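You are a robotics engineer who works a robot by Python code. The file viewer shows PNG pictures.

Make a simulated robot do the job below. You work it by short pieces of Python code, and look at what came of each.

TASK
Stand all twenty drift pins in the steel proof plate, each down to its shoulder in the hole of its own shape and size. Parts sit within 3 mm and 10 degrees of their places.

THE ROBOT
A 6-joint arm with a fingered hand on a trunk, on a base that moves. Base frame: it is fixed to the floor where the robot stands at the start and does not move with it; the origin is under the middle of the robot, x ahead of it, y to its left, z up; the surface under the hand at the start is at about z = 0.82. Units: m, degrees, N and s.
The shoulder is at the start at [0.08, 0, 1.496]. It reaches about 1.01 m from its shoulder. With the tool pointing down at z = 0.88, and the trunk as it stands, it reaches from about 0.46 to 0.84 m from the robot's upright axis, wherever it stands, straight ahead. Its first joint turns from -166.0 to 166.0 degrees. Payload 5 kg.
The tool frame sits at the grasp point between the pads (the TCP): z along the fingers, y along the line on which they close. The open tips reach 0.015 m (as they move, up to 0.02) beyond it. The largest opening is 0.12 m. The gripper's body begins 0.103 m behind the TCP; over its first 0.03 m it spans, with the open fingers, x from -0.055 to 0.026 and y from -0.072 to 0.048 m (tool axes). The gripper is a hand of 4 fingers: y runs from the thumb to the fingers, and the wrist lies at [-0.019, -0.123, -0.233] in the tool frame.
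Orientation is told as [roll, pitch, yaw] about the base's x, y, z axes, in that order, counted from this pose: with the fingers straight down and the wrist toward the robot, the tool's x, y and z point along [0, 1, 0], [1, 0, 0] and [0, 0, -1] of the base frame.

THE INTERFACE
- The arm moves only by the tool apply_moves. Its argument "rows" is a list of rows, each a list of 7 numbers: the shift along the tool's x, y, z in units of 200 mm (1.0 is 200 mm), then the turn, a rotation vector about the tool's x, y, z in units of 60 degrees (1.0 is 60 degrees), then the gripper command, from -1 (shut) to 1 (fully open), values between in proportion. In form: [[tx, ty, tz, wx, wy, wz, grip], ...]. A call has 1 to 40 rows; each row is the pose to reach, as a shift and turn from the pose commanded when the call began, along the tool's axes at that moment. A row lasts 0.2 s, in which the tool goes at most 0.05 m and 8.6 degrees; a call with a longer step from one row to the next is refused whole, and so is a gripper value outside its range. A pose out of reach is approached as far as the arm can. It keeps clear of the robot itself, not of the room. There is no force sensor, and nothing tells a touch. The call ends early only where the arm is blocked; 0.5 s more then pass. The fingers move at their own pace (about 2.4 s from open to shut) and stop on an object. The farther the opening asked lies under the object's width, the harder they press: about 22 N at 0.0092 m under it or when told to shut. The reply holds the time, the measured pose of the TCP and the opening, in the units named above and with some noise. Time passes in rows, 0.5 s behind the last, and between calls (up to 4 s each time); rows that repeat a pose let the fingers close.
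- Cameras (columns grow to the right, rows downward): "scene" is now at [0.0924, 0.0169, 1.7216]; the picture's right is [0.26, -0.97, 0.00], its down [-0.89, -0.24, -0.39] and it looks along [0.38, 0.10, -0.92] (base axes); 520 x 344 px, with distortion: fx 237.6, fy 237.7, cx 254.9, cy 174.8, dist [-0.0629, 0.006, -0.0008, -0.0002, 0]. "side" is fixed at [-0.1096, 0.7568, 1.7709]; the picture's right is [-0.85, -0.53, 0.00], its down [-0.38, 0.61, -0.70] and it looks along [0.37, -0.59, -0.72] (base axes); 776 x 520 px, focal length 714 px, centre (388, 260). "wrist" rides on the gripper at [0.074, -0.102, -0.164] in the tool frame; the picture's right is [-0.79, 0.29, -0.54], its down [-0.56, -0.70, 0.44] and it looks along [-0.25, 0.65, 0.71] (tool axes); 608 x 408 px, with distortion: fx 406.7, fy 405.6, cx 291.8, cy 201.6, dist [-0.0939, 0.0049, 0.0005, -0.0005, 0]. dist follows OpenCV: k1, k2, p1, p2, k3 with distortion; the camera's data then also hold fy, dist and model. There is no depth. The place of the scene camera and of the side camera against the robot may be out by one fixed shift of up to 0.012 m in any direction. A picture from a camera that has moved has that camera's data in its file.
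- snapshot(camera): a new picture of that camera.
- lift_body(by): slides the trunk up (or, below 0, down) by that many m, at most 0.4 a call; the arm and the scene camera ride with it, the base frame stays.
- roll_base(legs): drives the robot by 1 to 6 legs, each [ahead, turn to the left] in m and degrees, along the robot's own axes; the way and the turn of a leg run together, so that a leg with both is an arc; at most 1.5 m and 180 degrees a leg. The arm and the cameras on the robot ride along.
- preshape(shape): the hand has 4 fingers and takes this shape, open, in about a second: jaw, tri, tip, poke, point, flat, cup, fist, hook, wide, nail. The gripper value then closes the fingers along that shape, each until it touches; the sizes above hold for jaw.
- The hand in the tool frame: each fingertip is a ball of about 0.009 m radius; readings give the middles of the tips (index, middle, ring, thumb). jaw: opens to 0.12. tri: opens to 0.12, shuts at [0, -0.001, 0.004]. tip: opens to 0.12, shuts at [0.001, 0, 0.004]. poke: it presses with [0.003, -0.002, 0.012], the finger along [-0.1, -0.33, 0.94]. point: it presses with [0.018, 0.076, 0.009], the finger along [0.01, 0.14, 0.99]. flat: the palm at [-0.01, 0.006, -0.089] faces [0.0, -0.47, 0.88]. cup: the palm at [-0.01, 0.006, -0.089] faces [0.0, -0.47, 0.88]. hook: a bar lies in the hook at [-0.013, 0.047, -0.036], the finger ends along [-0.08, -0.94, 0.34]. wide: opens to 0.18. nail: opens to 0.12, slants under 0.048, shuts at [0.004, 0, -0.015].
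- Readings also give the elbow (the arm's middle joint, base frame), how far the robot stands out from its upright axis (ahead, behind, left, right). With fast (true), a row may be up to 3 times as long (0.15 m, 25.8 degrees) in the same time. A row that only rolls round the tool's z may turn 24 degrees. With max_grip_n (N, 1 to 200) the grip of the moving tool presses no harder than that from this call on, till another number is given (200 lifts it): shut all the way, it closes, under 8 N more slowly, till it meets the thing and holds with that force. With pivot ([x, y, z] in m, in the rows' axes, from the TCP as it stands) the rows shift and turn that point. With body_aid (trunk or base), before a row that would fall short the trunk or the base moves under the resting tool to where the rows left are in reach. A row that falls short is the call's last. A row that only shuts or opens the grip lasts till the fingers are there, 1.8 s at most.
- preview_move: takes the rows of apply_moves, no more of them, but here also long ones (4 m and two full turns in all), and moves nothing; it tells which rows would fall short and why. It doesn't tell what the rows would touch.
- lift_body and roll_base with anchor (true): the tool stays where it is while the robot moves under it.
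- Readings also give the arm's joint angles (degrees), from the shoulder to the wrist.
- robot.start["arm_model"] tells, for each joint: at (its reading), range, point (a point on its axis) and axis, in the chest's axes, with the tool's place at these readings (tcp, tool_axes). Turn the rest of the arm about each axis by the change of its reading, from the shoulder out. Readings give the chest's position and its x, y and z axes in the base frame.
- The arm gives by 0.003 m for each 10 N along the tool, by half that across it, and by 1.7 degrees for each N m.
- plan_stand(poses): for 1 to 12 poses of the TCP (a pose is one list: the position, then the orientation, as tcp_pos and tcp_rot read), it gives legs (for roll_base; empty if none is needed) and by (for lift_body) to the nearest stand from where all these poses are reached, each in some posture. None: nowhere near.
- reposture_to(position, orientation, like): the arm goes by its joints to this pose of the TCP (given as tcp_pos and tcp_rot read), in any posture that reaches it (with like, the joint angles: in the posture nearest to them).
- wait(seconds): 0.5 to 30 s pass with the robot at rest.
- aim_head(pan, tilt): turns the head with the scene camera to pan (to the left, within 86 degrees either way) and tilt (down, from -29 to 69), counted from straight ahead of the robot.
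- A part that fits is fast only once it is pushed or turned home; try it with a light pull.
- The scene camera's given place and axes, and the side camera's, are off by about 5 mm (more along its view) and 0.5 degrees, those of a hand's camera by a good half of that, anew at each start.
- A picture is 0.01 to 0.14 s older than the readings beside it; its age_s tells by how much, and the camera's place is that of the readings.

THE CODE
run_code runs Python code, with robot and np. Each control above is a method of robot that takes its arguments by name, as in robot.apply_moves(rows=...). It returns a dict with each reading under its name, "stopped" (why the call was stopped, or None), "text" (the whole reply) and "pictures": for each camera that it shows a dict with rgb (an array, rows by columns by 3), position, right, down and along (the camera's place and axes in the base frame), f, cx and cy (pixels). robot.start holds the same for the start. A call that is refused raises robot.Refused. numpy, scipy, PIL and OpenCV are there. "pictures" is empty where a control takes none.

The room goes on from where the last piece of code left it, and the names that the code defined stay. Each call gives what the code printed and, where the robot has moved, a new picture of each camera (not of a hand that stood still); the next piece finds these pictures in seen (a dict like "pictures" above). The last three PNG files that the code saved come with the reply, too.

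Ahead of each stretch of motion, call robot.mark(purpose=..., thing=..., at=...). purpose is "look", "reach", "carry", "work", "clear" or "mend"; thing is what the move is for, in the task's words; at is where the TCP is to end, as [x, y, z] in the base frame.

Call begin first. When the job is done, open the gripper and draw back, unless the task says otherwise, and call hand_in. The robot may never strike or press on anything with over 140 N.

Request:
begin()

```text
The code runs in /workdir/runs/start0.
time: 0.0
tcp_pos: [0.5095, -0.0844, 1.023]
tcp_rot: [0.0, 0.0, -0.1]
finger_gap: 0.1197
shape: jaw
fingertips: [[0.0086, 0.069, 0.0037], [-0.0143, 0.0683, 0.0048], [-0.0359, 0.0691, 0.0001], [-0.0002, -0.0688, 0.0016]]
joint angles: [18.8, -1.8, 0.0, 127.9, 11.2, -90.6, -15.1]
elbow: [0.1027, -0.0085, 1.0859]
trunk travel left (down, up): [-0.775, 0.065]
robot x, y, heading: [0.0007, -0.0005, -0.1]
stands out: [0.601, 0.296, 0.338, 0.338]
chest position: [0.0004, 0.0003, 1.4964]
chest axes: [[1.0, 0.0, -0.0001], [0.0, 1.0, 0.0], [0.0001, 0.0, 1.0]]
head pan, tilt: [15.2, 66.8]
at 0 s; pictures: scene, wrist, side
```

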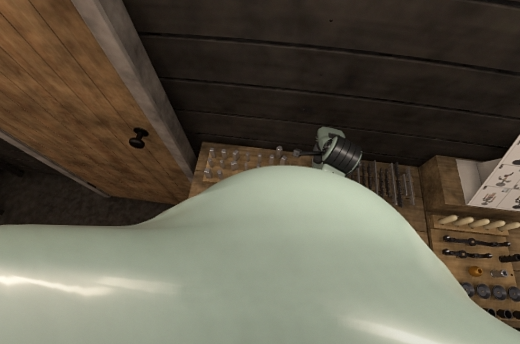

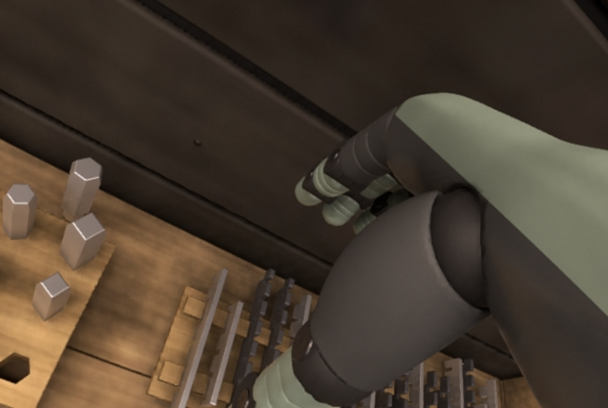

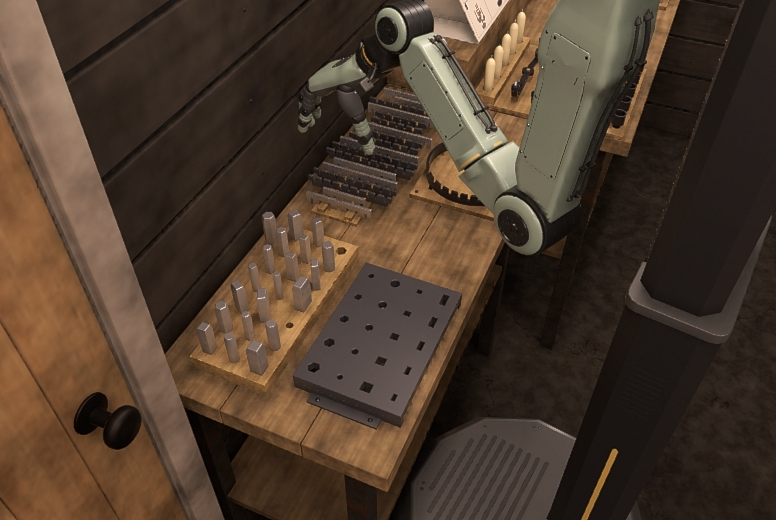

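```python
import numpy as np, cv2, json
from PIL import Image
st=robot.start
print(st.keys())
for k,v in st.items():
    if k!='pictures': print(k, v)
for c,p in st['pictures'].items():
    print(c,{k:(v if k!='rgb' else v.shape) for k,v in p.items()})
im=st['pictures']['side']['rgb']
Image.fromarray(im[190:440,170:480]).resize((1240,1000),Image.LANCZOS).save('side_crop.png')
Image.fromarray(st['pictures']['scene']['rgb']).resize((1560,1032),Image.LANCZOS).save('scene.png')
```

```text
dict_keys(['stopped', 'text', 'time', 'tcp_pos', 'tcp_rot', 'finger_gap', 'shape', 'fingertips', 'joint angles', 'elbow', 'trunk travel left (down, up)', 'robot x, y, heading', 'stands out', 'chest position', 'chest axes', 'head pan, tilt', 'pictures', 'arm_model'])
stopped None
text time: 0.0
tcp_pos: [0.5095, -0.0844, 1.023]
tcp_rot: [0.0, 0.0, -0.1]
finger_gap: 0.1197
shape: jaw
fingertips: [[0.0086, 0.069, 0.0037], [-0.0143, 0.0683, 0.0048], [-0.0359, 0.0691, 0.0001], [-0.0002, -0.0688, 0.0016]]
joint angles: [18.8, -1.8, 0.0, 127.9, 11.2, -90.6, -15.1]
elbow: [0.1027, -0.0085, 1.0859]
trunk travel left (down, up): [-0.775, 0.065]
robot x, y, heading: [0.0007, -0.0005, -0.1]
stands out: [0.601, 0.296, 0.338, 0.338]
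chest position: [0.0004, 0.0003, 1.4964]
chest axes: [[1.0, 0.0, -0.0001], [0.0, 1.0, 0.0], [0.0001, 0.0, 1.0]]
head pan, tilt: [15.2, 66.8]
time 0.0
tcp_pos [0.5095, -0.0844, 1.023]
tcp_rot [0.0, 0.0, -0.1]
finger_gap 0.1197
shape jaw
fingertips [[0.0086, 0.069, 0.0037], [-0.0143, 0.0683, 0.0048], [-0.0359, 0.0691, 0.0001], [-0.0002, -0.0688, 0.0016]]
joint angles [18.8, -1.8, 0.0, 127.9, 11.2, -90.6, -15.1]
elbow [0.1027, -0.0085, 1.0859]
trunk travel left (down, up) [-0.775, 0.065]
robot x, y, heading [0.0007, -0.0005, -0.1]
stands out [0.601, 0.296, 0.338, 0.338]
chest position [0.0004, 0.0003, 1.4964]
chest axes [[1.0, 0.0, -0.0001], [0.0, 1.0, 0.0], [0.0001, 0.0, 1.0]]
head pan, tilt [15.2, 66.8]
arm_model {'at': [18.79, -1.82, 0.0, 127.89, 11.16, -90.56, -15.1], 'range': [[-164.0, 164.0], [-66.0, 124.0], [0.0, 0.0], [2.0, 147.0], [-164.0, 164.0], [-115.0, 115.0], [-172.0, 172.0]], 'point': [[0.0799, 0.0, 0.1051], [0.0799, 0.0, 0.0001], [0.0763, 0.0013, -0.122], [0.1043, -0.0083, -0.4081], [0.2091, -0.0439, -0.3753], [0.386, -0.1041, -0.2392], [0.4281, -0.1041, -0.2951]], 'axis': [[0.0001, 0.0, -1.0], [-0.3222, -0.9467, 0.0], [0.0, 0.0, 0.0], [-0.3222, -0.9467, 0.0], [0.7652, -0.2604, 0.5888], [-0.2082, -0.9655, -0.1564], [0.6018, -0.0003, -0.7987]], 'slides': [False, False, False, False, False, False, False], 'tcp': [0.5089, -0.0848, -0.4722], 'tool_axes': [[0.0001, 1.0, -0.0003], [1.0, -0.0001, -0.0001], [-0.0001, -0.0003, -1.0]]}
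scene {'position': array([0.0924, 0.0169, 1.7216]), 'right': array([ 0.2619, -0.9651,  0.    ]), 'down': array([-0.8869, -0.2407, -0.3943]), 'along': array([ 0.3805,  0.1033, -0.919 ]), 'f': 237.6, 'cx': 254.9, 'cy': 174.8, 'fy': 237.7, 'dist': array([-0.0629,  0.006 , -0.0008, -0.0002,  0.    ]), 'model': 'radial', 'age_s': 0.037, 'rgb': (344, 520, 3)}
wrist {'position': array([ 0.4083, -0.0111,  1.1871]), 'right': array([ 0.2891, -0.7887,  0.5426]), 'down': array([-0.6995, -0.561 , -0.4427]), 'along': array([ 0.6536, -0.2515, -0.7138]), 'f': 406.7, 'cx': 291.8, 'cy': 201.6, 'fy': 405.6, 'dist': array([-0.0939,  0.0049,  0.0005, -0.0005,  0.    ]), 'model': 'radial', 'age_s': 0.037, 'rgb': (408, 608, 3)}
side {'position': array([-0.1096,  0.7568,  1.7709]), 'right': array([-0.8511, -0.5251,  0.    ]), 'down': array([-0.376 ,  0.6094, -0.698 ]), 'along': array([ 0.3665, -0.5941, -0.7161]), 'f': 714.3, 'cx': 388.0, 'cy': 260.0, 'age_s': 0.099, 'rgb': (520, 776, 3)}
at 0 s; pictures: side_crop.png, scene.png
```

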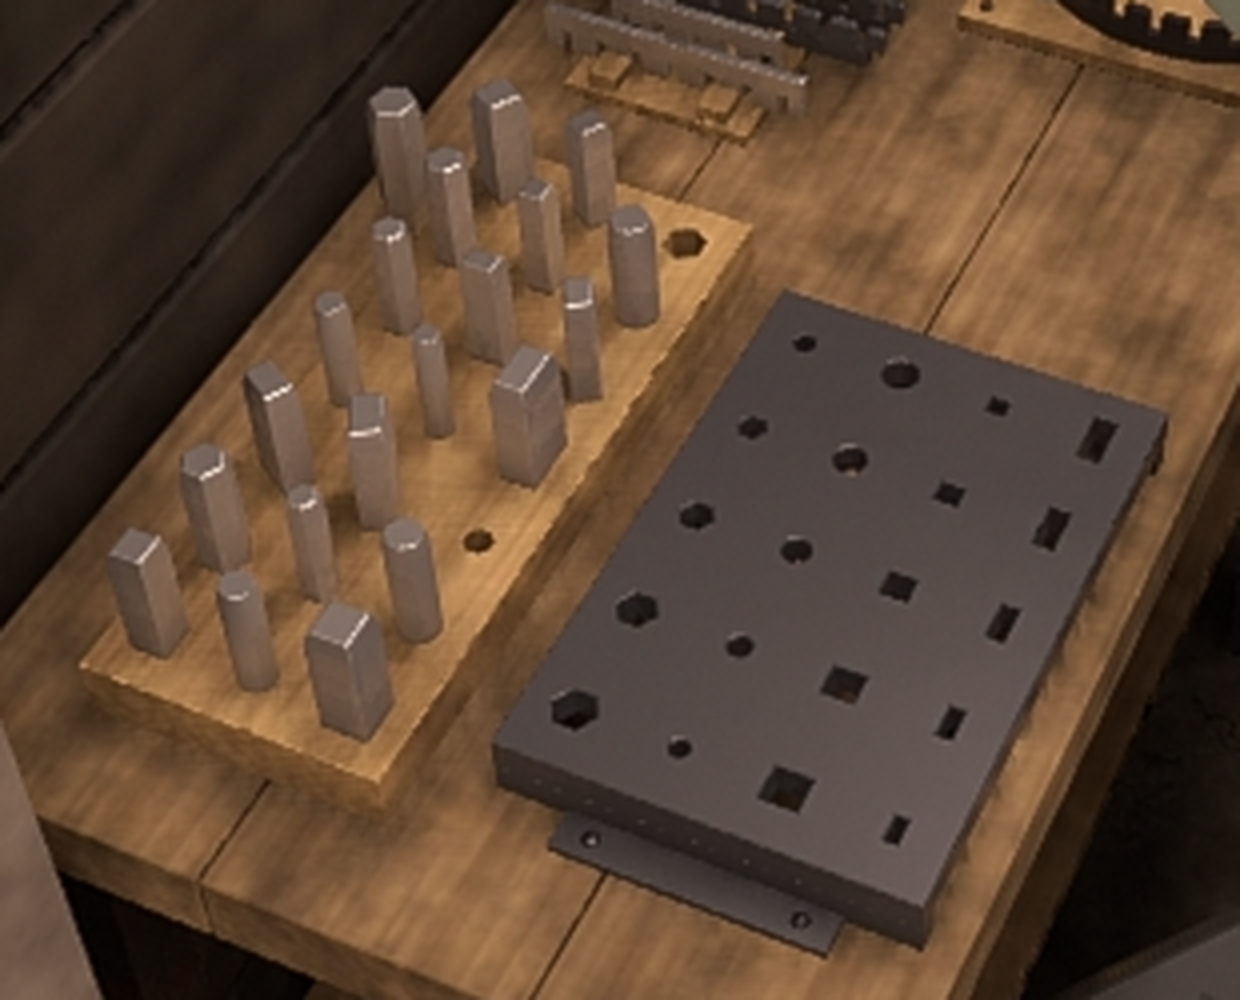

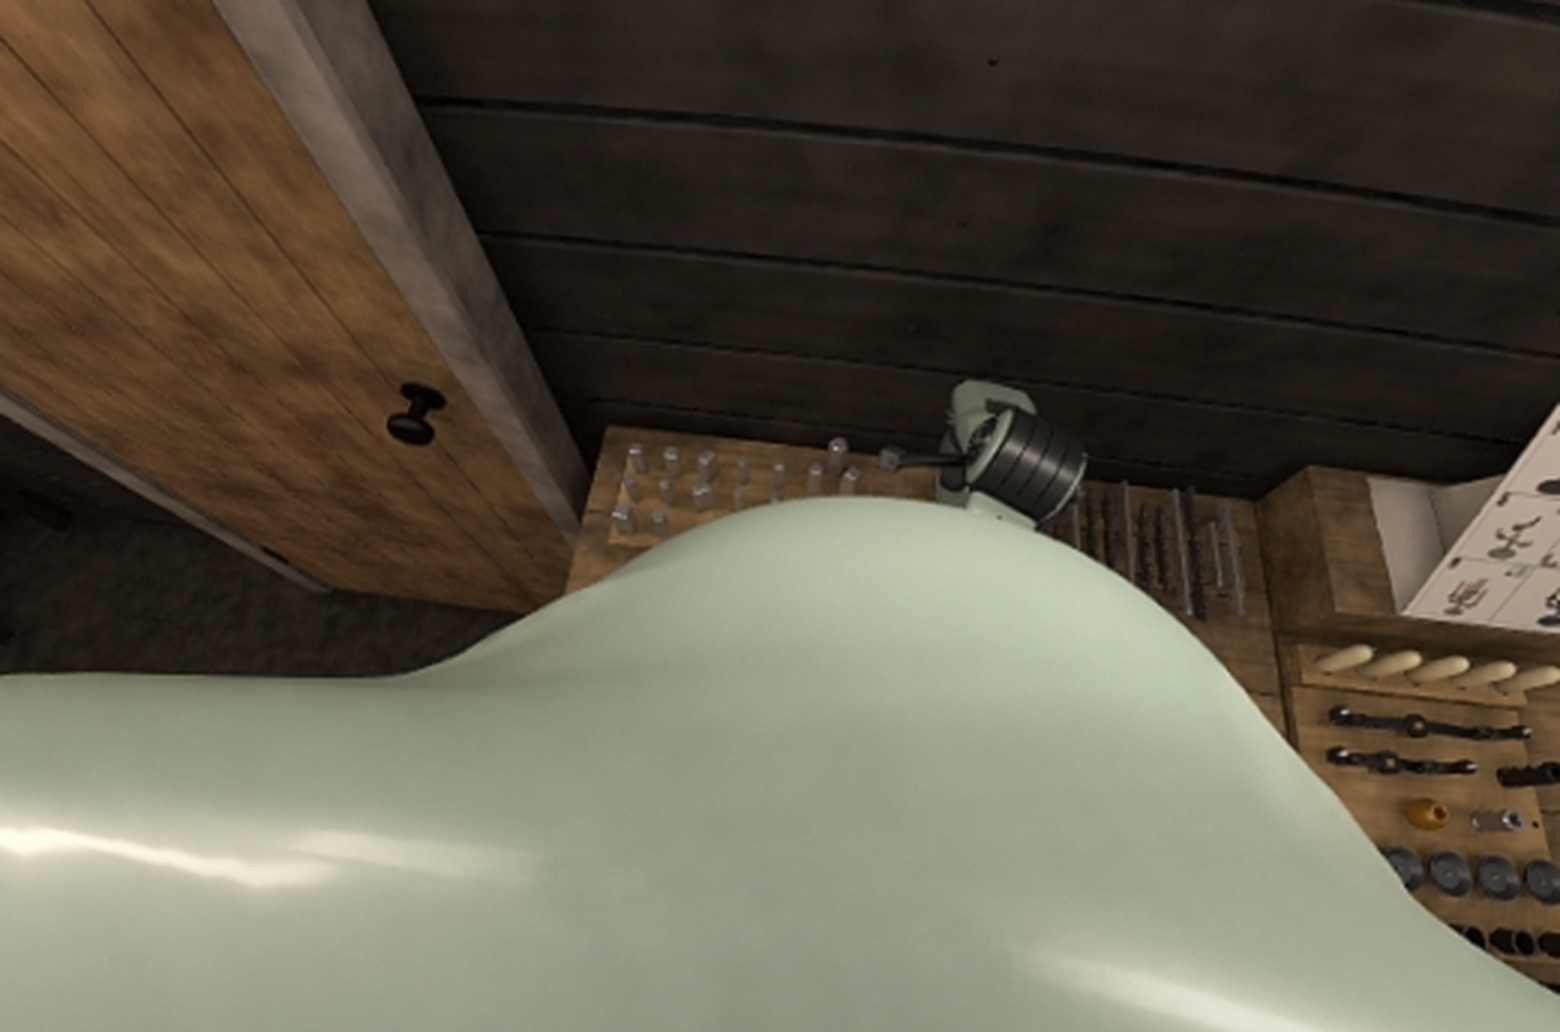

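```python
import time
def avg(cam,n=8):
    ims=[];p=None
    for i in range(n):
        r=robot.snapshot(camera=cam)
        p=r['pictures'][cam]; ims.append(p['rgb'].astype(np.float32))
    q=dict(p); q['rgb']=np.mean(ims,0); q['std']=np.std(ims,0).mean(); q['read']={k:v for k,v in r.items() if k not in('pictures','text')}
    return q
t=time.time()
S0=avg('side',12); print(time.time()-t,S0['std'],S0['read'])
W0=avg('wrist',6); print(W0['std'])
def crop(p,x0,y0,x1,y1,s,name=None,gain=1.0,gamma=1.0):
    a=np.clip(p['rgb'][y0:y1,x0:x1].astype(np.float32)*gain,0,255)
    a=255*(a/255)**gamma
    b=cv2.resize(a,None,fx=s,fy=s,interpolation=cv2.INTER_CUBIC)
    b=np.clip(b,0,255).astype(np.uint8)
    if name: Image.fromarray(b).save(name)
    return b
crop(S0,180,200,370,400,7,'a.png',1.2)
crop(S0,285,255,470,435,7,'b.png',1.8)
crop(W0,0,130,200,408,5,'c.png',1.2)
```

```text
9.58363389968872 0.7159617 {'stopped': None, 'taken': ''}
2.4734468
at 0 s; pictures: a.png, b.png, c.png
```

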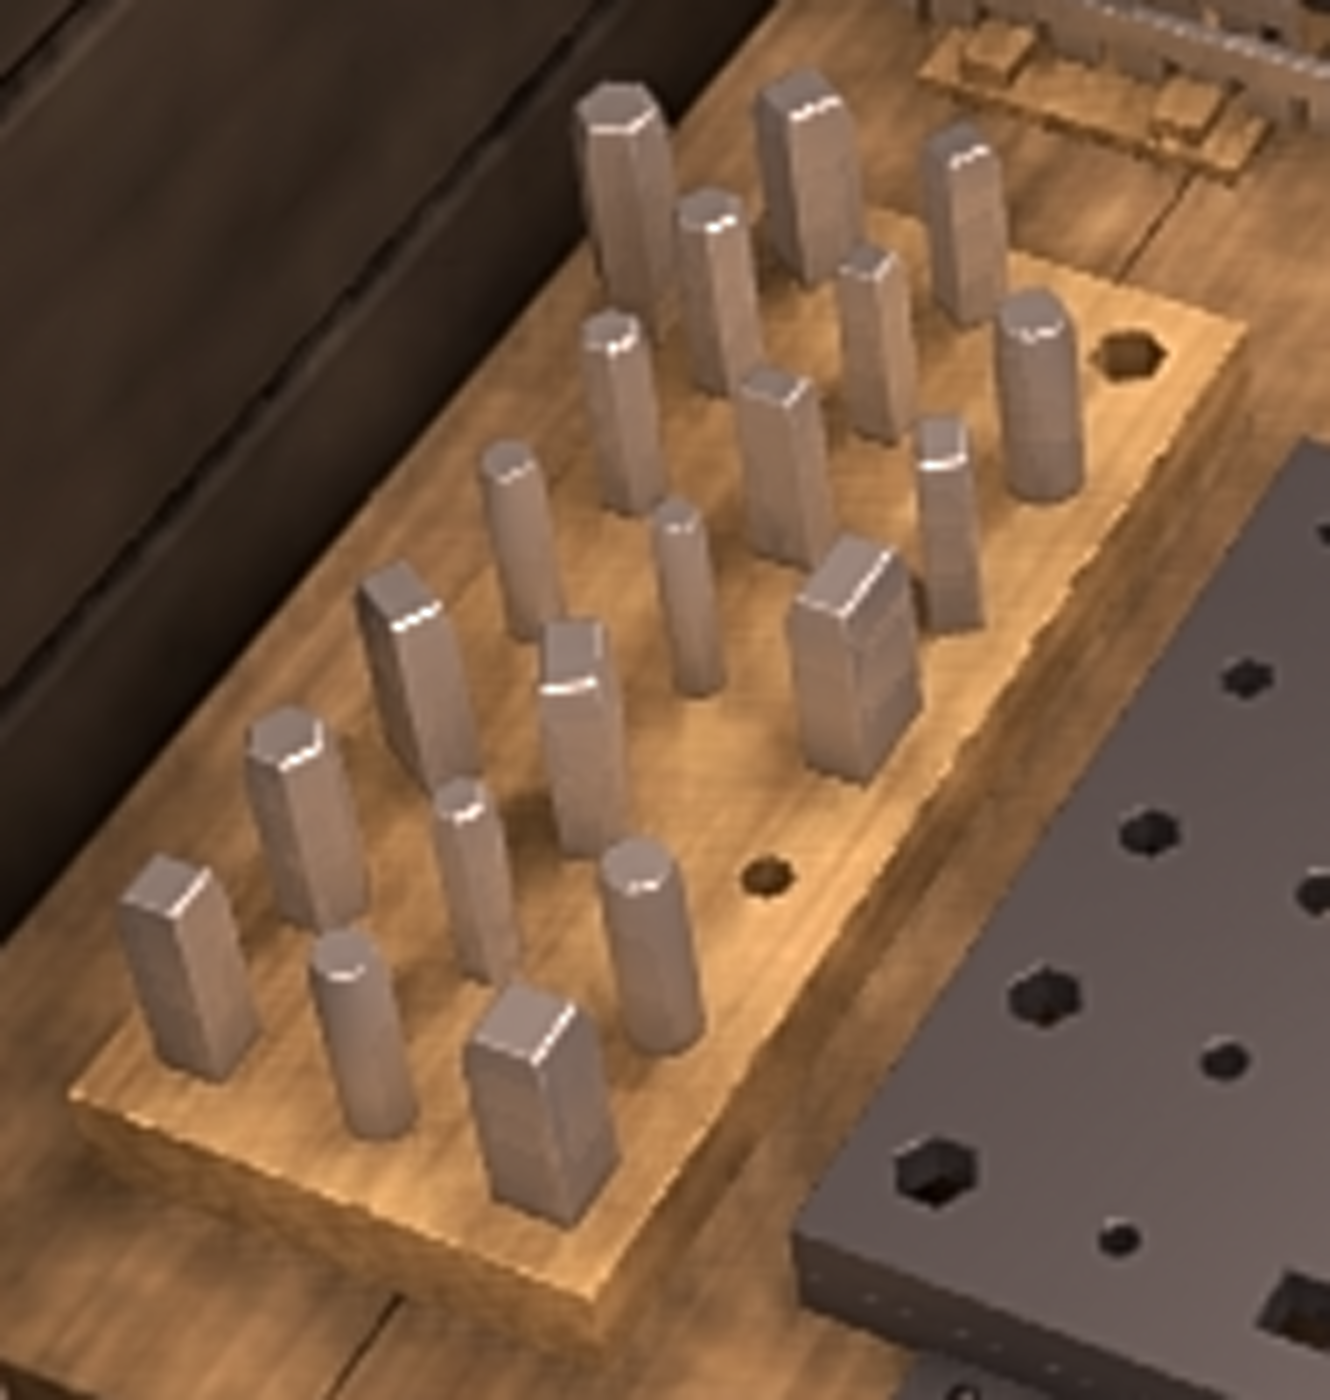

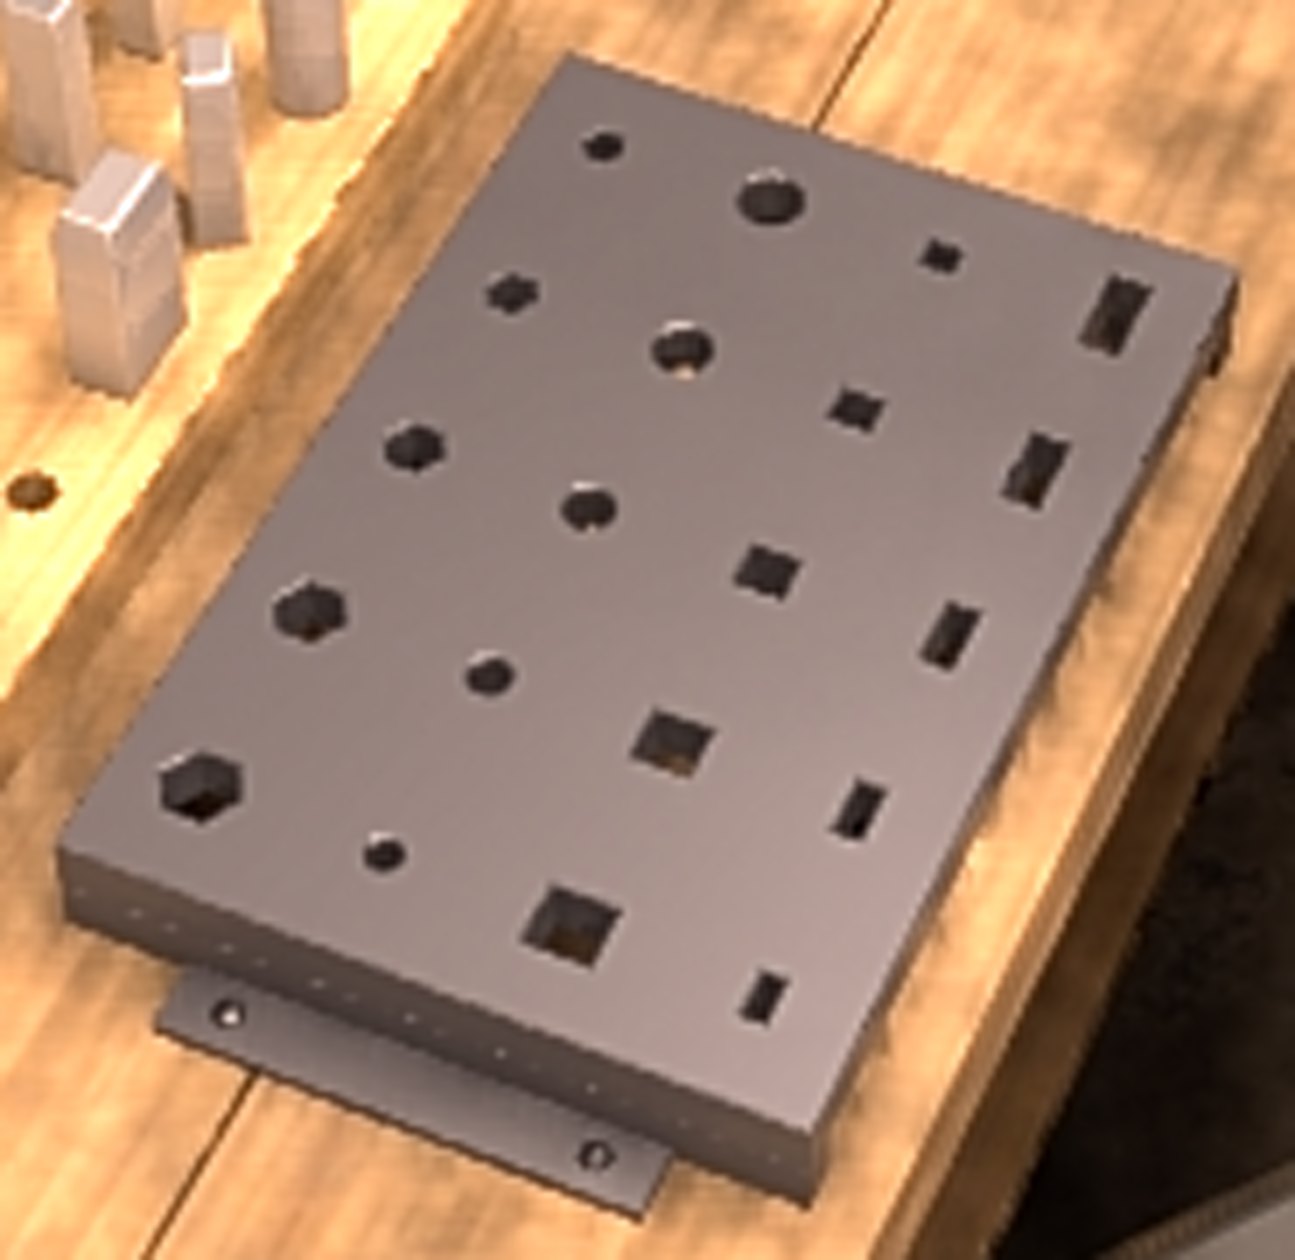

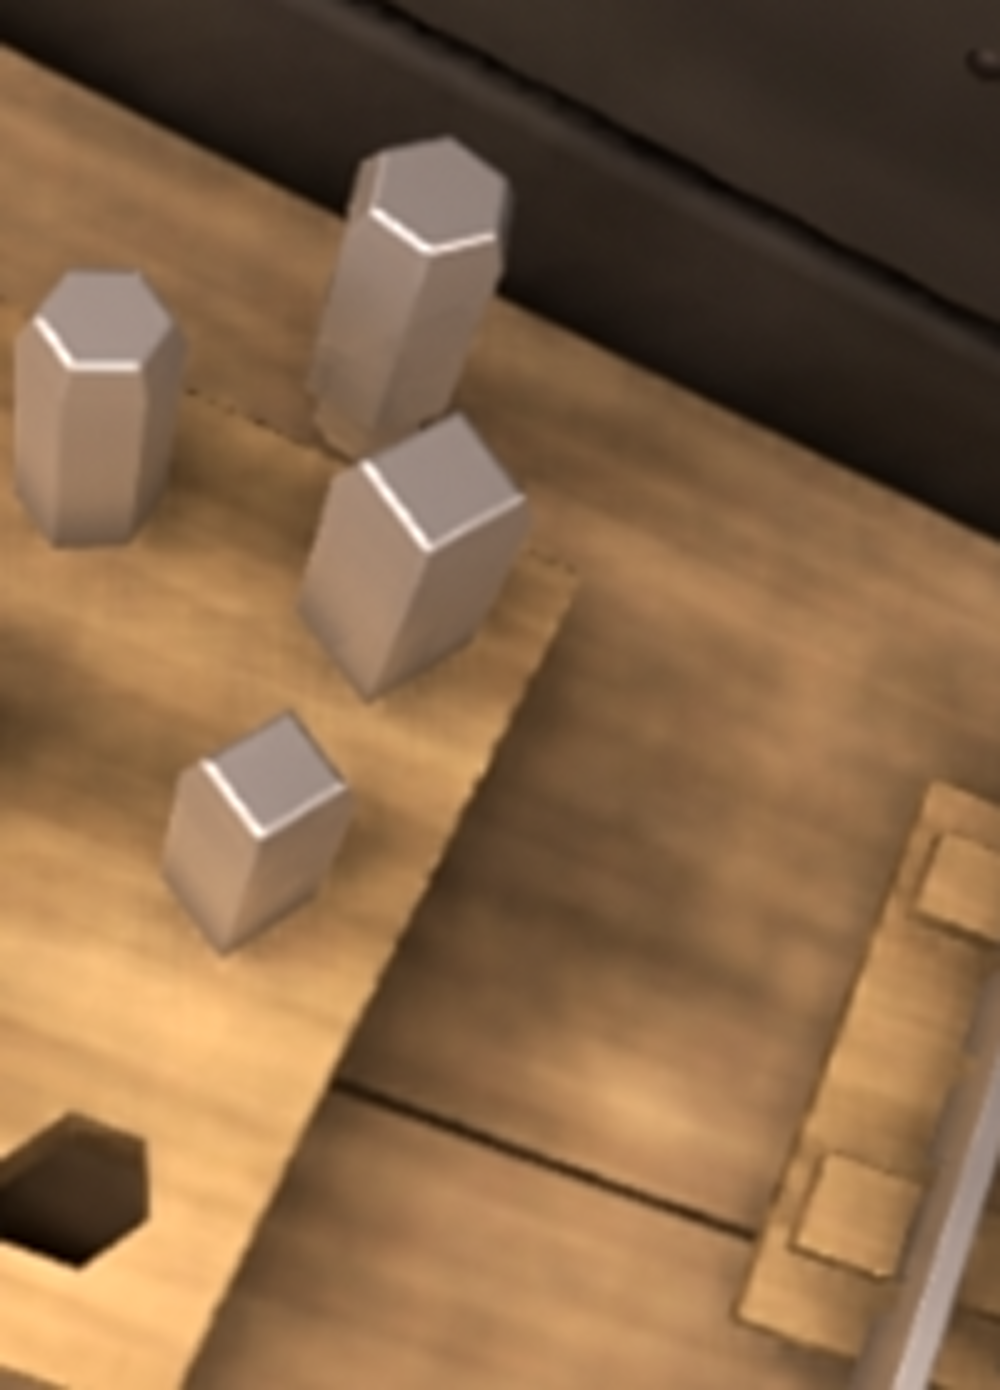

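```python
lib=r'''
import numpy as np, cv2
from PIL import Image, ImageDraw
from scipy.spatial.transform import Rotation as Rot
from scipy.optimize import least_squares
def camRT(p):
    R=np.array([p['right'],p['down'],p['along']],float)
    u,s,vt=np.linalg.svd(R); return u@vt, np.array(p['position'],float)
def proj(p,X):
    R,t=camRT(p); Xc=(np.asarray(X,float)-t)@R.T
    x=Xc[...,0]/Xc[...,2]; y=Xc[...,1]/Xc[...,2]
    d=p.get('dist',np.zeros(5)); r2=x*x+y*y; k=1+d[0]*r2+d[1]*r2*r2+d[4]*r2**3
    xd=x*k+2*d[2]*x*y+d[3]*(r2+2*x*x); yd=y*k+d[2]*(r2+2*y*y)+2*d[3]*x*y
    return np.stack([p['f']*xd+p['cx'],p.get('fy',p['f'])*yd+p['cy']],-1)
def ray(p,uv):
    uv=np.asarray(uv,float); R,t=camRT(p)
    xd=(uv[...,0]-p['cx'])/p['f']; yd=(uv[...,1]-p['cy'])/p.get('fy',p['f'])
    d=p.get('dist',np.zeros(5)); x=xd.copy(); y=yd.copy()
    for i in range(15):
        r2=x*x+y*y; k=1+d[0]*r2+d[1]*r2*r2+d[4]*r2**3
        x=(xd-2*d[2]*x*y-d[3]*(r2+2*x*x))/k; y=(yd-d[2]*(r2+2*y*y)-2*d[3]*x*y)/k
    v=np.stack([x,y,np.ones_like(x)],-1)@R
    return t,v/np.linalg.norm(v,axis=-1,keepdims=True)
def onz(p,uv,z):
    t,v=ray(p,uv); return t+v*((z-t[2])/v[...,2])[...,None]
def tri(obs):
    A=np.zeros((3,3));b=np.zeros(3)
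    for p,uv in obs:
        t,v=ray(p,uv); M=np.eye(3)-np.outer(v,v); A+=M; b+=M@t
    X=np.linalg.solve(A,b); return X,[np.round(proj(p,X)-uv,1) for p,uv in obs]
R0=np.array([[0,1,0],[1,0,0],[0,0,-1.]])
def rpy2R(rpy): return Rot.from_euler('xyz',rpy,degrees=True).as_matrix()@R0
def R2rpy(R): return Rot.from_matrix(R@R0.T).as_euler('xyz',degrees=True)
'''
open('lib.py','w').write(lib); exec(lib)
np.set_printoptions(precision=4,suppress=True,linewidth=160)
A=lambda x,y:np.array([180+(x+.5)/7-.5,200+(y+.5)/7-.5])
B=lambda x,y:np.array([285+(x+.5)/7-.5,255+(y+.5)/7-.5])
C=lambda x,y:np.array([(x+.5)/5-.5,130+(y+.5)/5-.5])
for n,a,c in [('bighex',(619,107),(438,194)),('hex',(712,208),(104,318)),('sq',(800,95),(443,482)),('sq2',(960,143),(275,775)),('hole',(1130,355),(72,1190))]:
    print(n,tri([(S0,A(*a)),(W0,C(*c))]))
for z in (0.84,0.85,0.86):
    print(z,onz(S0,np.array([B(570,52),B(1238,272),B(815,1135),B(58,850)]),z))
print(onz(S0,np.array([A(70,1095),A(595,1298),A(1245,325)]),0.845))
print(onz(S0,np.array([B(160,1025),B(640,1218)]),0.823))
```

```text
bighex (array([0.5804, 0.0505, 0.8985]), [array([0.8, 0.6]), array([ 1.1, -2.2])])
hex (array([0.5331, 0.0714, 0.9027]), [array([1. , 0.6]), array([ 1.2, -2.8])])
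sq (array([0.5413, 0.0231, 0.8999]), [array([1.3, 0.7]), array([ 1.3, -3.5])])
sq2 (array([0.4941, 0.0169, 0.9015]), [array([1.5, 0.5]), array([ 1.1, -4.5])])
hole (array([0.4474, 0.0114, 0.845 ]), [array([1.9, 0.2]), array([ 0.5, -5.3])])
0.84 [[ 0.3982  0.0098  0.84  ]
 [ 0.2154 -0.0134  0.84  ]
 [ 0.178   0.2535  0.84  ]
 [ 0.3604  0.2796  0.84  ]]
0.85 [[ 0.3927  0.0178  0.85  ]
 [ 0.2119 -0.0052  0.85  ]
 [ 0.1749  0.2589  0.85  ]
 [ 0.3554  0.2848  0.85  ]]
0.86 [[0.3873 0.0258 0.86  ]
 [0.2084 0.0031 0.86  ]
 [0.1718 0.2643 0.86  ]
 [0.3503 0.2899 0.86  ]]
[[ 0.5219  0.338   0.845 ]
 [ 0.385   0.3186  0.845 ]
 [ 0.4312 -0.0124  0.845 ]]
[[0.3214 0.2966 0.823 ]
 [0.2047 0.2818 0.823 ]]
at 0 s; pictures: none, as the robot has not moved
```

```python
SC0=avg('scene',6)
crop(SC0,100,0,520,220,3.5,'a.png',2.2,0.8)
crop(S0,0,0,400,420,3,'b.png',1.8,0.8)
crop(W0,0,0,608,408,2.2,'c.png',2.0,0.8)
print(onz(S0,np.array([[165,355.],[250,248],[290,200],[180,400],[385,490],[497,240]]),0.82))
print(onz(W0,np.array([[0,139.],[100,189],[199,238]]),0.82))
am=st['arm_model']
lib2=r'''
def fk(q,am,chest=np.zeros(3)):
    T=np.eye(4); pts=[]
    for i in range(7):
        ax=np.array(am['axis'][i],float); p=np.array(am['point'][i],float)
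        pts.append(T[:3,:3]@p+T[:3,3])
        if np.linalg.norm(ax)<.5: continue
        R=Rot.from_rotvec(ax/np.linalg.norm(ax)*np.radians(q[i]-am['at'][i])).as_matrix()
        M=np.eye(4); M[:3,:3]=R; M[:3,3]=p-R@p; T=T@M
    Rt=np.array(am['tool_axes']).T
    return T[:3,:3]@np.array(am['tcp'])+T[:3,3]+chest, T[:3,:3]@Rt, np.array(pts)+chest
def ik(p,R,am,chest,q0):
    idx=[0,1,3,4,5,6]
    def f(x):
        q=np.zeros(7); q[idx]=x; a,b,_=fk(q,am,chest)
        return np.r_[(a-p)*100,Rot.from_matrix(b@R.T).as_rotvec()*20]
    s=least_squares(f,np.array(q0)[idx]); q=np.zeros(7); q[idx]=s.x
    return q,np.linalg.norm(s.fun)
'''
open('lib2.py','w').write(lib2); exec(lib2)
for back in (0,0.15,0.25):
  for p in ([0.21,0.25,0.9],[0.24,0.02,0.9],[0.37,0.04,0.9],[0.5,0.3,0.9],[0.58,0.05,0.9]):
    out=[]
    for yaw in (-45,0,45,90,135):
        q,e=ik(np.array(p),rpy2R([0,0,yaw]),am,np.array([-back,0,1.496]),am['at'])
        out.append(str(np.round(q[[0,1,3,4,5,6]]).astype(int).tolist())+('!' if e>.01 else ''))
    print(back,p,*out)
```

```text
[[ 0.5748  0.3464  0.82  ]
 [ 0.6157  0.0779  0.82  ]
 [ 0.635  -0.0723  0.82  ]
 [ 0.4932  0.3981  0.82  ]
 [ 0.1421  0.3569  0.82  ]
 [ 0.2278 -0.1869  0.82  ]]
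[[ 0.5996  0.1417  0.82  ]
 [ 0.6133  0.0448  0.82  ]
 [ 0.6274 -0.0618  0.82  ]]
0 [0.21, 0.25, 0.9] [-85, -7, 112, -34, -125, 115] [-88, -21, 123, -37, -98, 82] [-69, -32, 129, -16, -63, 27] [-40, -26, 126, 28, -76, -51] [-37, -12, 116, 38, -105, -88]
0 [0.24, 0.02, 0.9] [-57, -40, 132, -37, -99, 99] [-1, -52, 135, -1, -46, 1] [43, -38, 132, 37, -91, -86] [30, -25, 125, 35, -116, -108] [12, -16, 119, 27, -132, -134]
0 [0.37, 0.04, 0.9] [-31, -23, 124, -36, -91, 72] [-7, -31, 128, -5, -61, 8] [16, -22, 123, 32, -82, -60] [15, -8, 112, 38, -110, -93] [5, 2, 102, 30, -129, -126]
0 [0.5, 0.3, 0.9] [-49, 16, 83, -38, -100, 88] [-43, 4, 99, -25, -76, 44] [-30, 3, 100, 10, -68, -16] [-22, 13, 87, 34, -86, -66] [-24, 28, 64, 35, -105, -106]
0 [0.58, 0.05, 0.9] [-17, 6, 97, -32, -85, 60] [-5, 0, 104, -3, -67, 5] [7, 7, 95, 29, -79, -51] [8, 21, 76, 37, -100, -92] [2, 35, 54, 27, -115, -132]
0.15 [0.21, 0.25, 0.9] [-61, -1, 105, -38, -111, 94] [-56, -14, 117, -30, -82, 54] [-36, -17, 120, 6, -66, -10] [-23, -7, 112, 34, -88, -63] [-25, 6, 97, 38, -112, -98]
0.15 [0.24, 0.02, 0.9] [-24, -21, 123, -34, -87, 66] [0, -28, 127, 0, -62, 0] [19, -18, 121, 33, -85, -62] [17, -5, 109, 38, -112, -95] [7, 5, 98, 29, -130, -129]
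0.15 [0.37, 0.04, 0.9] [-18, -3, 107, -33, -86, 60] [-4, -8, 113, -2, -67, 4] [9, -1, 105, 30, -82, -53] [10, 12, 88, 38, -105, -92] [4, 24, 72, 28, -122, -129]
0.15 [0.5, 0.3, 0.9] [-38, 34, 54, -37, -85, 86] [-32, 22, 75, -21, -66, 35] [-22, 23, 73, 16, -62, -26] [-17, 38, 48, 36, -76, -79] [-19, 57, 12, 33, -82, -124]!
0.15 [0.58, 0.05, 0.9] [-13, 27, 66, -32, -74, 61] [-3, 22, 75, -2, -60, 4] [5, 30, 61, 30, -68, -55] [6, 56, 12, 38, -74, -109]! [2, 58, 12, 24, -87, -141]!
0.25 [0.21, 0.25, 0.9] [-49, 7, 96, -38, -103, 86] [-42, -5, 109, -24, -76, 42] [-26, -5, 109, 12, -69, -20] [-18, 6, 97, 35, -90, -68] [-20, 19, 79, 36, -111, -105]
0.25 [0.24, 0.02, 0.9] [-17, -8, 112, -32, -85, 59] [0, -13, 116, 0, -67, 0] [13, -4, 109, 31, -84, -56] [13, 9, 93, 38, -108, -93] [6, 19, 79, 28, -125, -130]
0.25 [0.37, 0.04, 0.9] [-14, 11, 91, -32, -82, 58] [-3, 6, 97, -2, -66, 3] [7, 13, 88, 29, -78, -53] [8, 28, 65, 37, -97, -95] [3, 45, 34, 25, -107, -137]
0.25 [0.5, 0.3, 0.9] [-33, 56, 12, -40, -62, 95]! [-27, 38, 48, -20, -54, 34] [-18, 41, 41, 20, -50, -35] [-15, 57, 12, 40, -57, -93]! [-17, 59, 12, 32, -73, -127]!
0.25 [0.58, 0.05, 0.9] [-11, 56, 12, -39, -51, 76]! [-3, 41, 42, -2, -46, 4] [4, 56, 12, 38, -46, -70]! [4, 58, 12, 38, -63, -108]! [1, 60, 12, 24, -76, -142]!
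at 0 s; pictures: a.png, b.png, c.png
```

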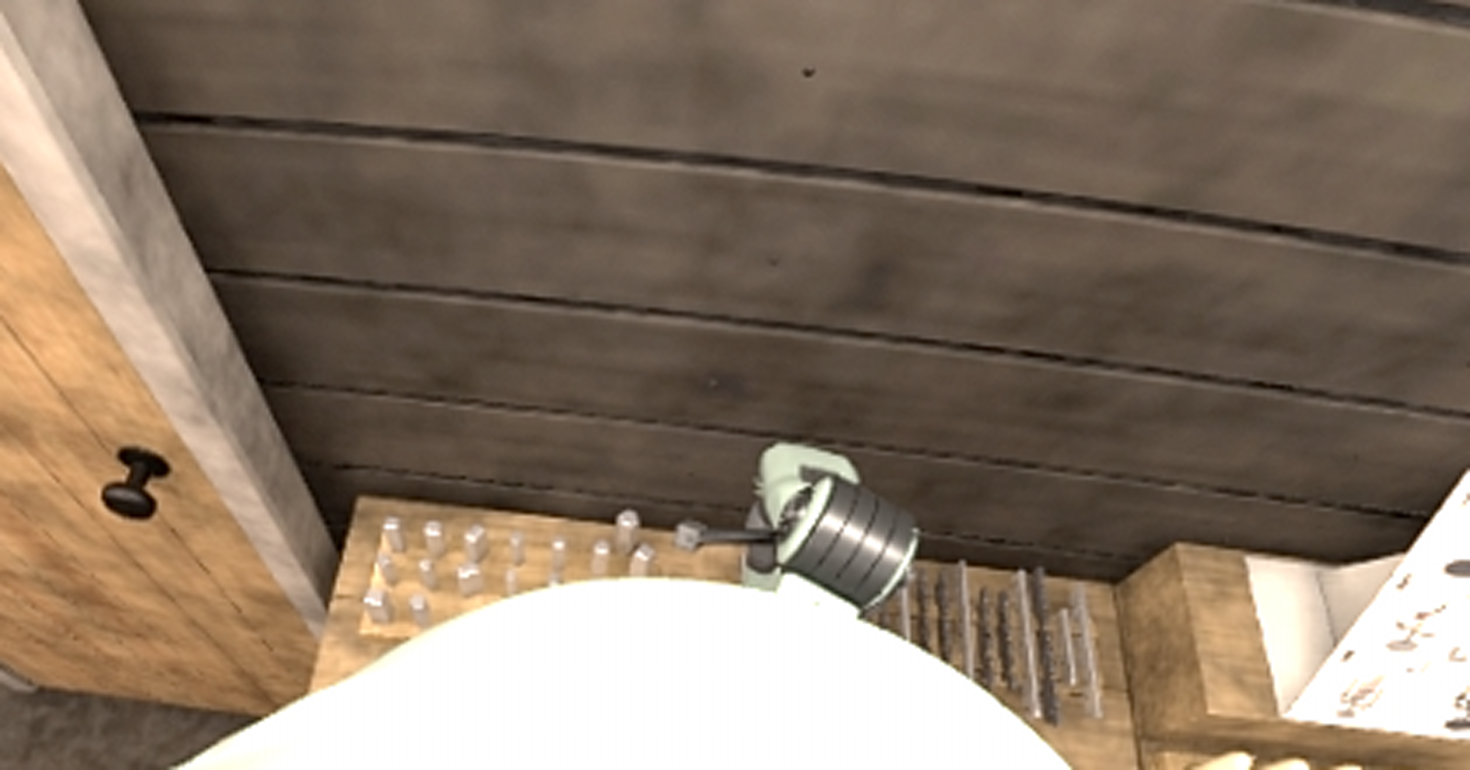

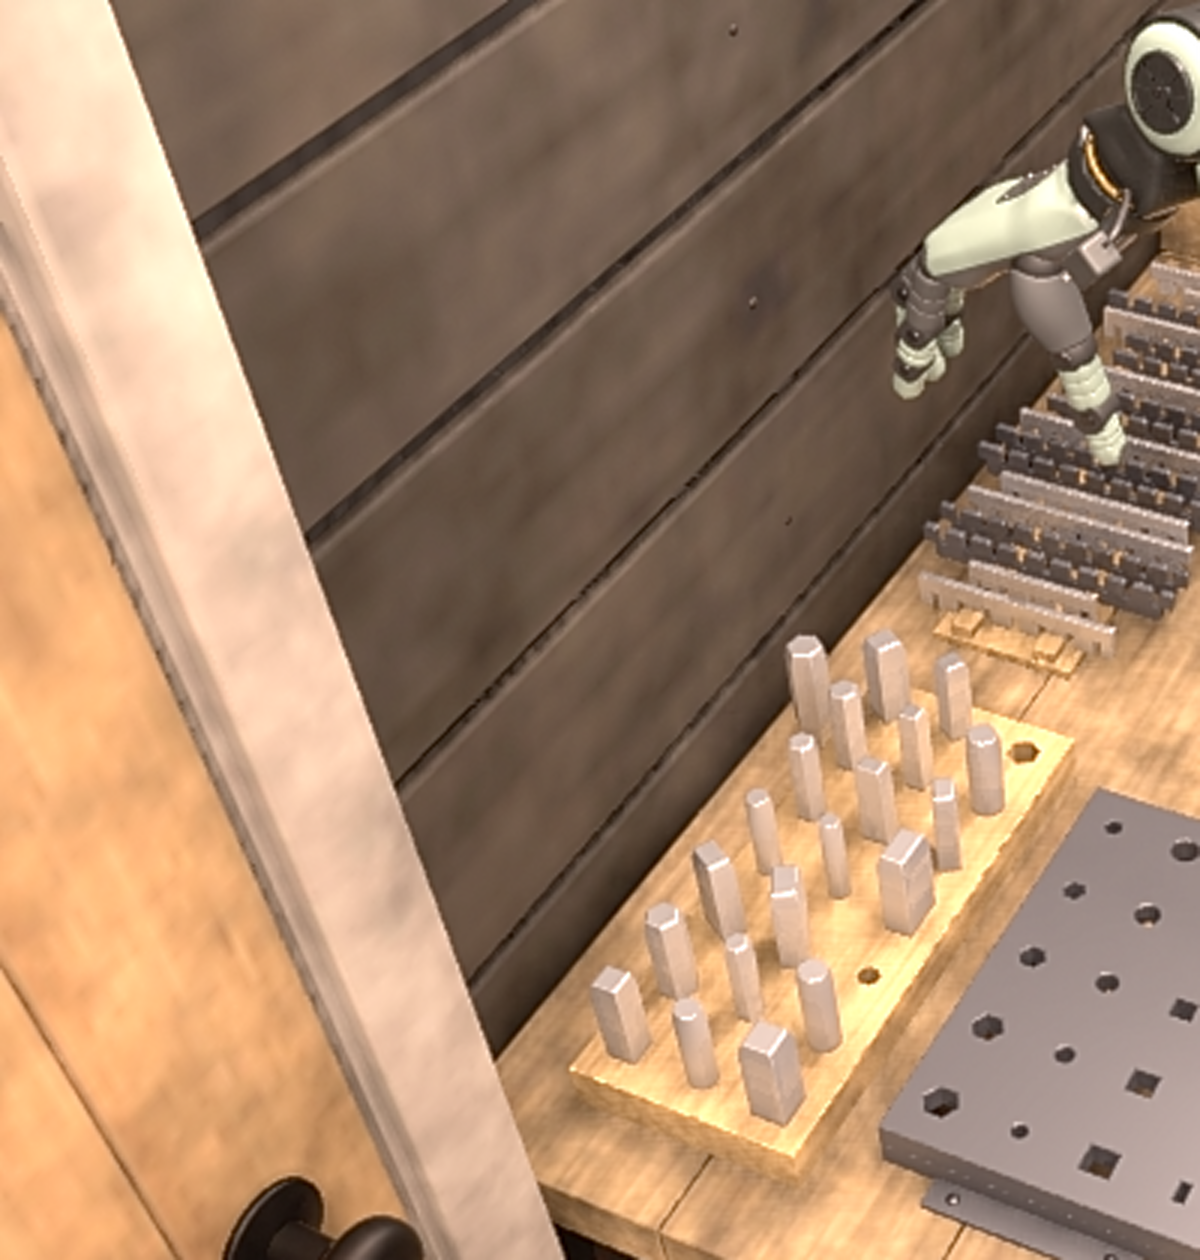

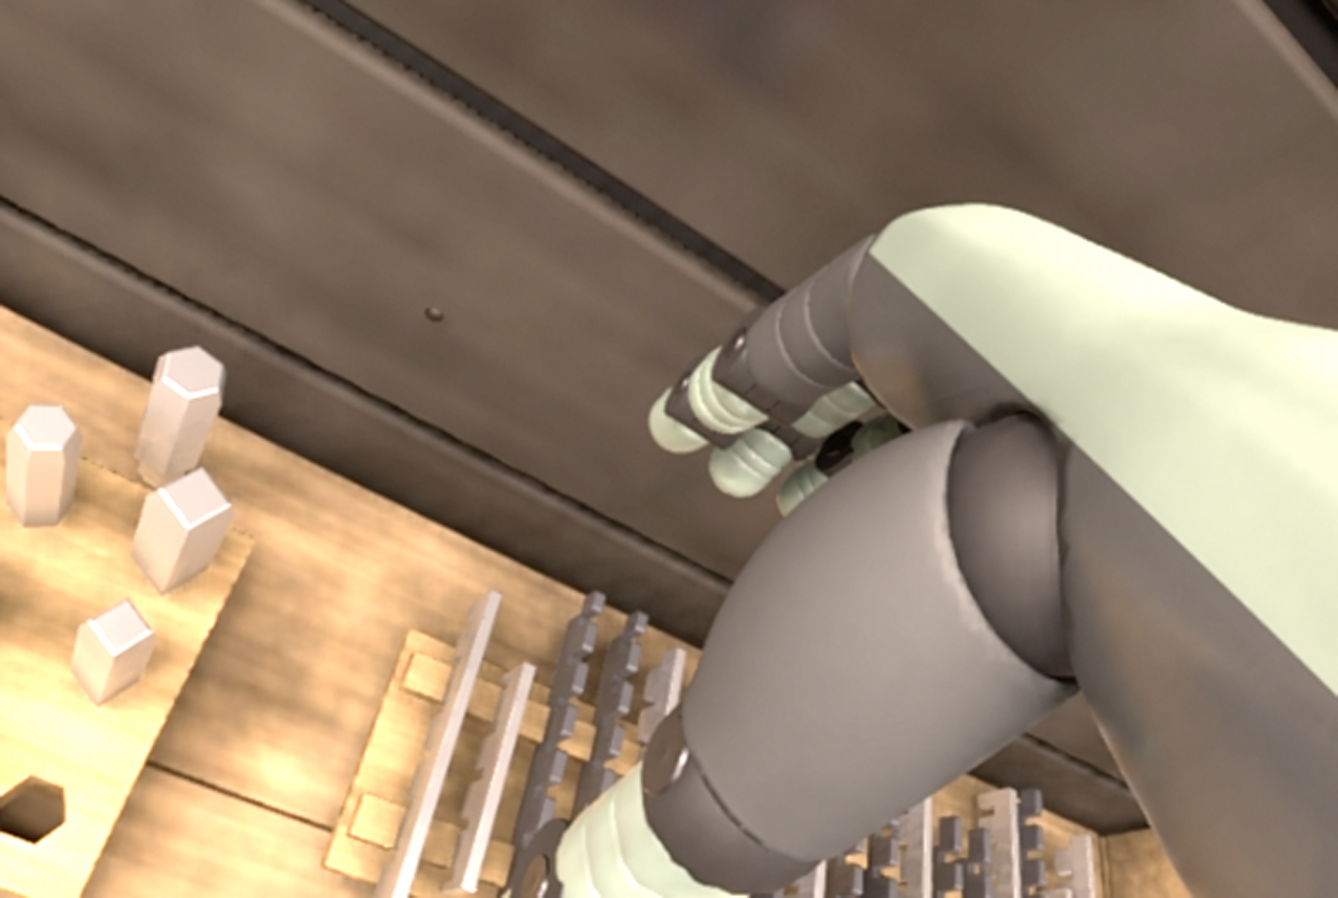

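```python
sc=lambda x,y:np.array([100+(x+.5)/3.5-.5,(y+.5)/3.5-.5])
sd=lambda x,y:np.array([(x+.5)/3-.5,(y+.5)/3-.5])
wr=lambda x,y:np.array([(x+.5)/2.2-.5,(y+.5)/2.2-.5])
print(tri([(S0,sd(789,521)),(W0,wr(434,314))]))
print(tri([(S0,sd(753,302)),(SC0,sc(713,383))]))
print(tri([(S0,sd(733,30)),(SC0,sc(773,261))]))
print(tri([(S0,sd(753,302)),(SC0,sc(773,261))]))
print('knob',tri([(S0,np.array([122,427.])),(SC0,sc(128,497))]))
for yaw in (-45,0,45,90):
  for nm,ps in [('plate',[[0.21,0.25,0.9],[0.24,0.02,0.9],[0.37,0.04,0.9],[0.33,0.27,0.9]]),('rack',[[0.5,0.3,0.89],[0.58,0.05,0.89],[0.41,0.3,0.89]])]:
    r=robot.plan_stand(poses=[p+[0,0,yaw] for p in ps])
    print(yaw,nm,r['text'] if isinstance(r,dict) else r)
```

```text
(array([ 0.6335, -0.0059,  0.9343]), [array([0.2, 0.3]), array([ 0.5, -0.7])])
(array([ 0.6287, -0.0042,  1.0915]), [array([2.2, 1.8]), array([ 0.1, -1.4])])
(array([ 0.6315, -0.0235,  1.2438]), [array([2.1, 2.4]), array([ 0.2, -1.8])])
(array([ 0.6945, -0.0314,  1.1096]), [array([-18.9, -25.8]), array([-4.6, 16.6])])
knob (array([0.4024, 0.5353, 1.0106]), [array([1.8, 1. ]), array([-0. , -0.7])])
-45 plate legs: [[0.0, -18.4], [-0.2372, 0.0], [0.0, 18.4]]
by: 0.0
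-45 rack legs: []
by: 0.0
0 plate legs: [[0.0, -63.4], [0.1677, 0.0], [0.0, 63.4]]
by: 0.0
0 rack legs: []
by: 0.0
45 plate legs: [[-0.15, 0.0]]
by: -0.1
45 rack legs: []
by: 0.0
90 plate legs: [[-0.15, 0.0]]
by: 0.0
90 rack legs: []
by: -0.1
at 0 s; pictures: scene, wrist, side
```

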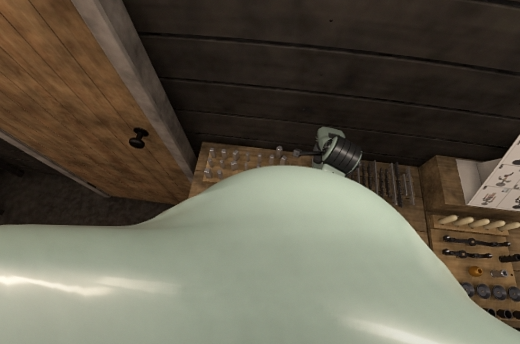

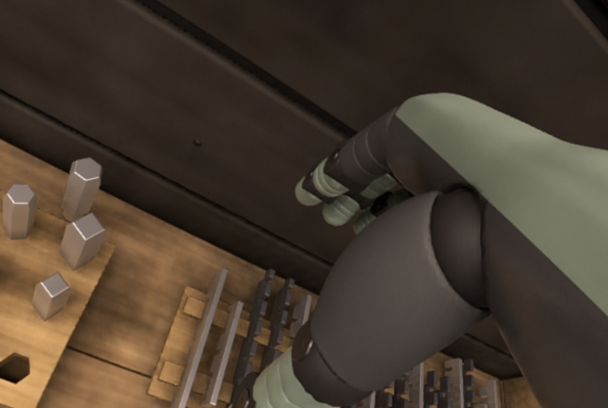

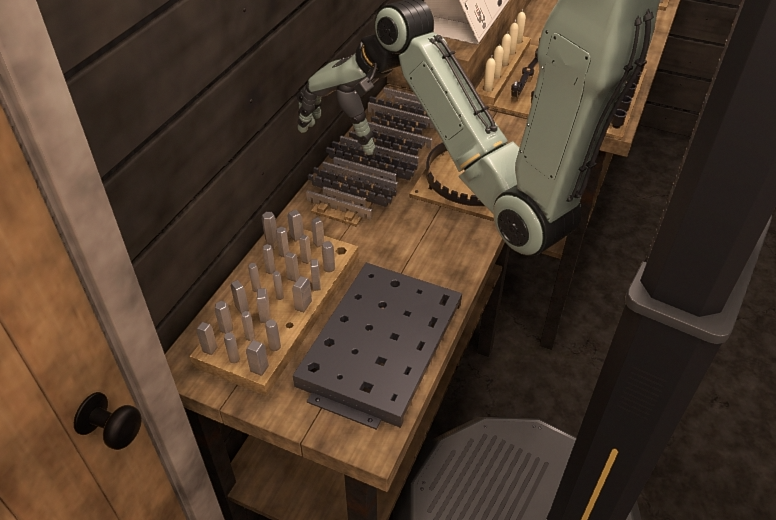

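```python
for i in range(3):
    r=robot.snapshot(camera='wrist'); p=r['pictures']['wrist']; print(p['position'],p['right'],p['along'],p['age_s'])
print(r['text'])
tops={'P1':(167,888),'P2':(288,735),'P3':(400,597),'P4':(510,460),'P5':(611,330),'P6':(712,208),'P7':(800,95),'P20':(619,107),
'P8':(344,953),'P9':(461,798),'P10':(572,655),'P11':(677,515),'P12':(775,385),'P13':(867,260),'P14':(960,143),
'P15':(527,1022),'P16':(638,865),'P17':(845,577),'P18':(941,440),'P19':(1034,312)}
for k,v in tops.items(): print(k,onz(S0,A(*v),0.9015))
hl=[[(603,146),(512,293),(415,447),(310,612),(201,788)],[(771,200),(683,349),(589,507),(489,675),(384,854)],[(941,256),(856,410),(767,572),(673,742),(571,926)],[(1116,315),(1036,470),(951,636),(859,810),(765,997)]]
for c in hl: print(np.array([onz(S0,B(*v),0.855)[:2] for v in c]).tolist())
t=time.time()
r=robot.preview_move(rows=[[0.5,-1.2,0.6,0,0,0,1]]); print(r, time.time()-t)
```

```text
[ 0.4083 -0.0111  1.1871] [ 0.2891 -0.7887  0.5426] [ 0.6536 -0.2515 -0.7138] 0.037
[ 0.4083 -0.0111  1.1871] [ 0.2891 -0.7887  0.5426] [ 0.6536 -0.2515 -0.7138] 0.037
[ 0.4083 -0.0111  1.1871] [ 0.2891 -0.7887  0.5426] [ 0.6536 -0.2515 -0.7138] 0.037
taken
P1 [0.5043 0.3096 0.9015]
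P2 [0.5111 0.2612 0.9015]
P3 [0.5171 0.2147 0.9015]
P4 [0.5235 0.1663 0.9015]
P5 [0.5307 0.1183 0.9015]
P6 [0.5364 0.0702 0.9015]
P7 [0.5432 0.0242 0.9015]
P20 [0.5803 0.0525 0.9015]
P8 [0.4587 0.303  0.9015]
P9 [0.4653 0.255  0.9015]
P10 [0.4712 0.2078 0.9015]
P11 [0.478  0.1596 0.9015]
P12 [0.4846 0.1123 0.9015]
P13 [0.4917 0.0649 0.9015]
P14 [0.4972 0.0174 0.9015]
P15 [0.4123 0.2967 0.9015]
P16 [0.4191 0.2493 0.9015]
P17 [0.4319 0.1547 0.9015]
P18 [0.439  0.1063 0.9015]
P19 [0.4453 0.0582 0.9015]
[[0.3651299106061633, 0.045034077018044294], [0.35757283612816415, 0.09794096441047129], [0.35042221707494037, 0.15056223422216586], [0.3433991347154598, 0.20391814816286846], [0.3357725426585426, 0.25717863891798926]]
[[0.3197958945695131, 0.03858347633800008], [0.31258654354849225, 0.09129818637906062], [0.3054974989037703, 0.14421589474342933], [0.2983957302784115, 0.1973078273674861], [0.2909799189794082, 0.25039507330705824]]
[[0.2746315735678092, 0.03257556693753805], [0.26731884201475953, 0.08587779844271337], [0.2599735125068716, 0.13876979366708053], [0.2528199521991703, 0.19118622740347746], [0.2455808079305348, 0.24461134040349697]]
[[0.22890814327129097, 0.026903839396816953], [0.22178688769623137, 0.07944371274327255], [0.21445562284471334, 0.13247705676263666], [0.20776322008327938, 0.18520250186068055], [0.20010339810418173, 0.2379558491245527]]
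{'stopped': None, 'text': "would fall short: row 1 (row 1: the arm would meet the robot's body; short by 0.197 m and 0.0 degrees; no clear posture reaches the last pose from here; it does with the base -0.2 m ahead and 0.0 to the left; it does with the tool turned by [11.0, -11.0, 0.0] degrees about the base axes; with body_aid the robot looks for a place from which the rows are in reach)\nfingertips at the last pose, as now bent (base frame): [[0.337, 0.023, 0.9], [0.338, 0.001, 0.899], [0.338, -0.021, 0.904], [0.2, 0.015, 0.902]]", 'would fall short': "row 1 (row 1: the arm would meet the robot's body; short by 0.197 m and 0.0 degrees; no clear posture reaches the last pose from here; it does with the base -0.2 m ahead and 0.0 to the left; it does with the tool turned by [11.0, -11.0, 0.0] degrees about the base axes; with body_aid the robot looks for a place from which the rows are in reach)", 'fingertips at the last pose, as now bent (base frame)': [[0.337, 0.023, 0.9], [0.338, 0.001, 0.899], [0.338, -0.021, 0.904], [0.2, 0.015, 0.902]], 'pictures': {}} 0.5519566535949707
at 0 s; pictures: scene, wrist, side
```

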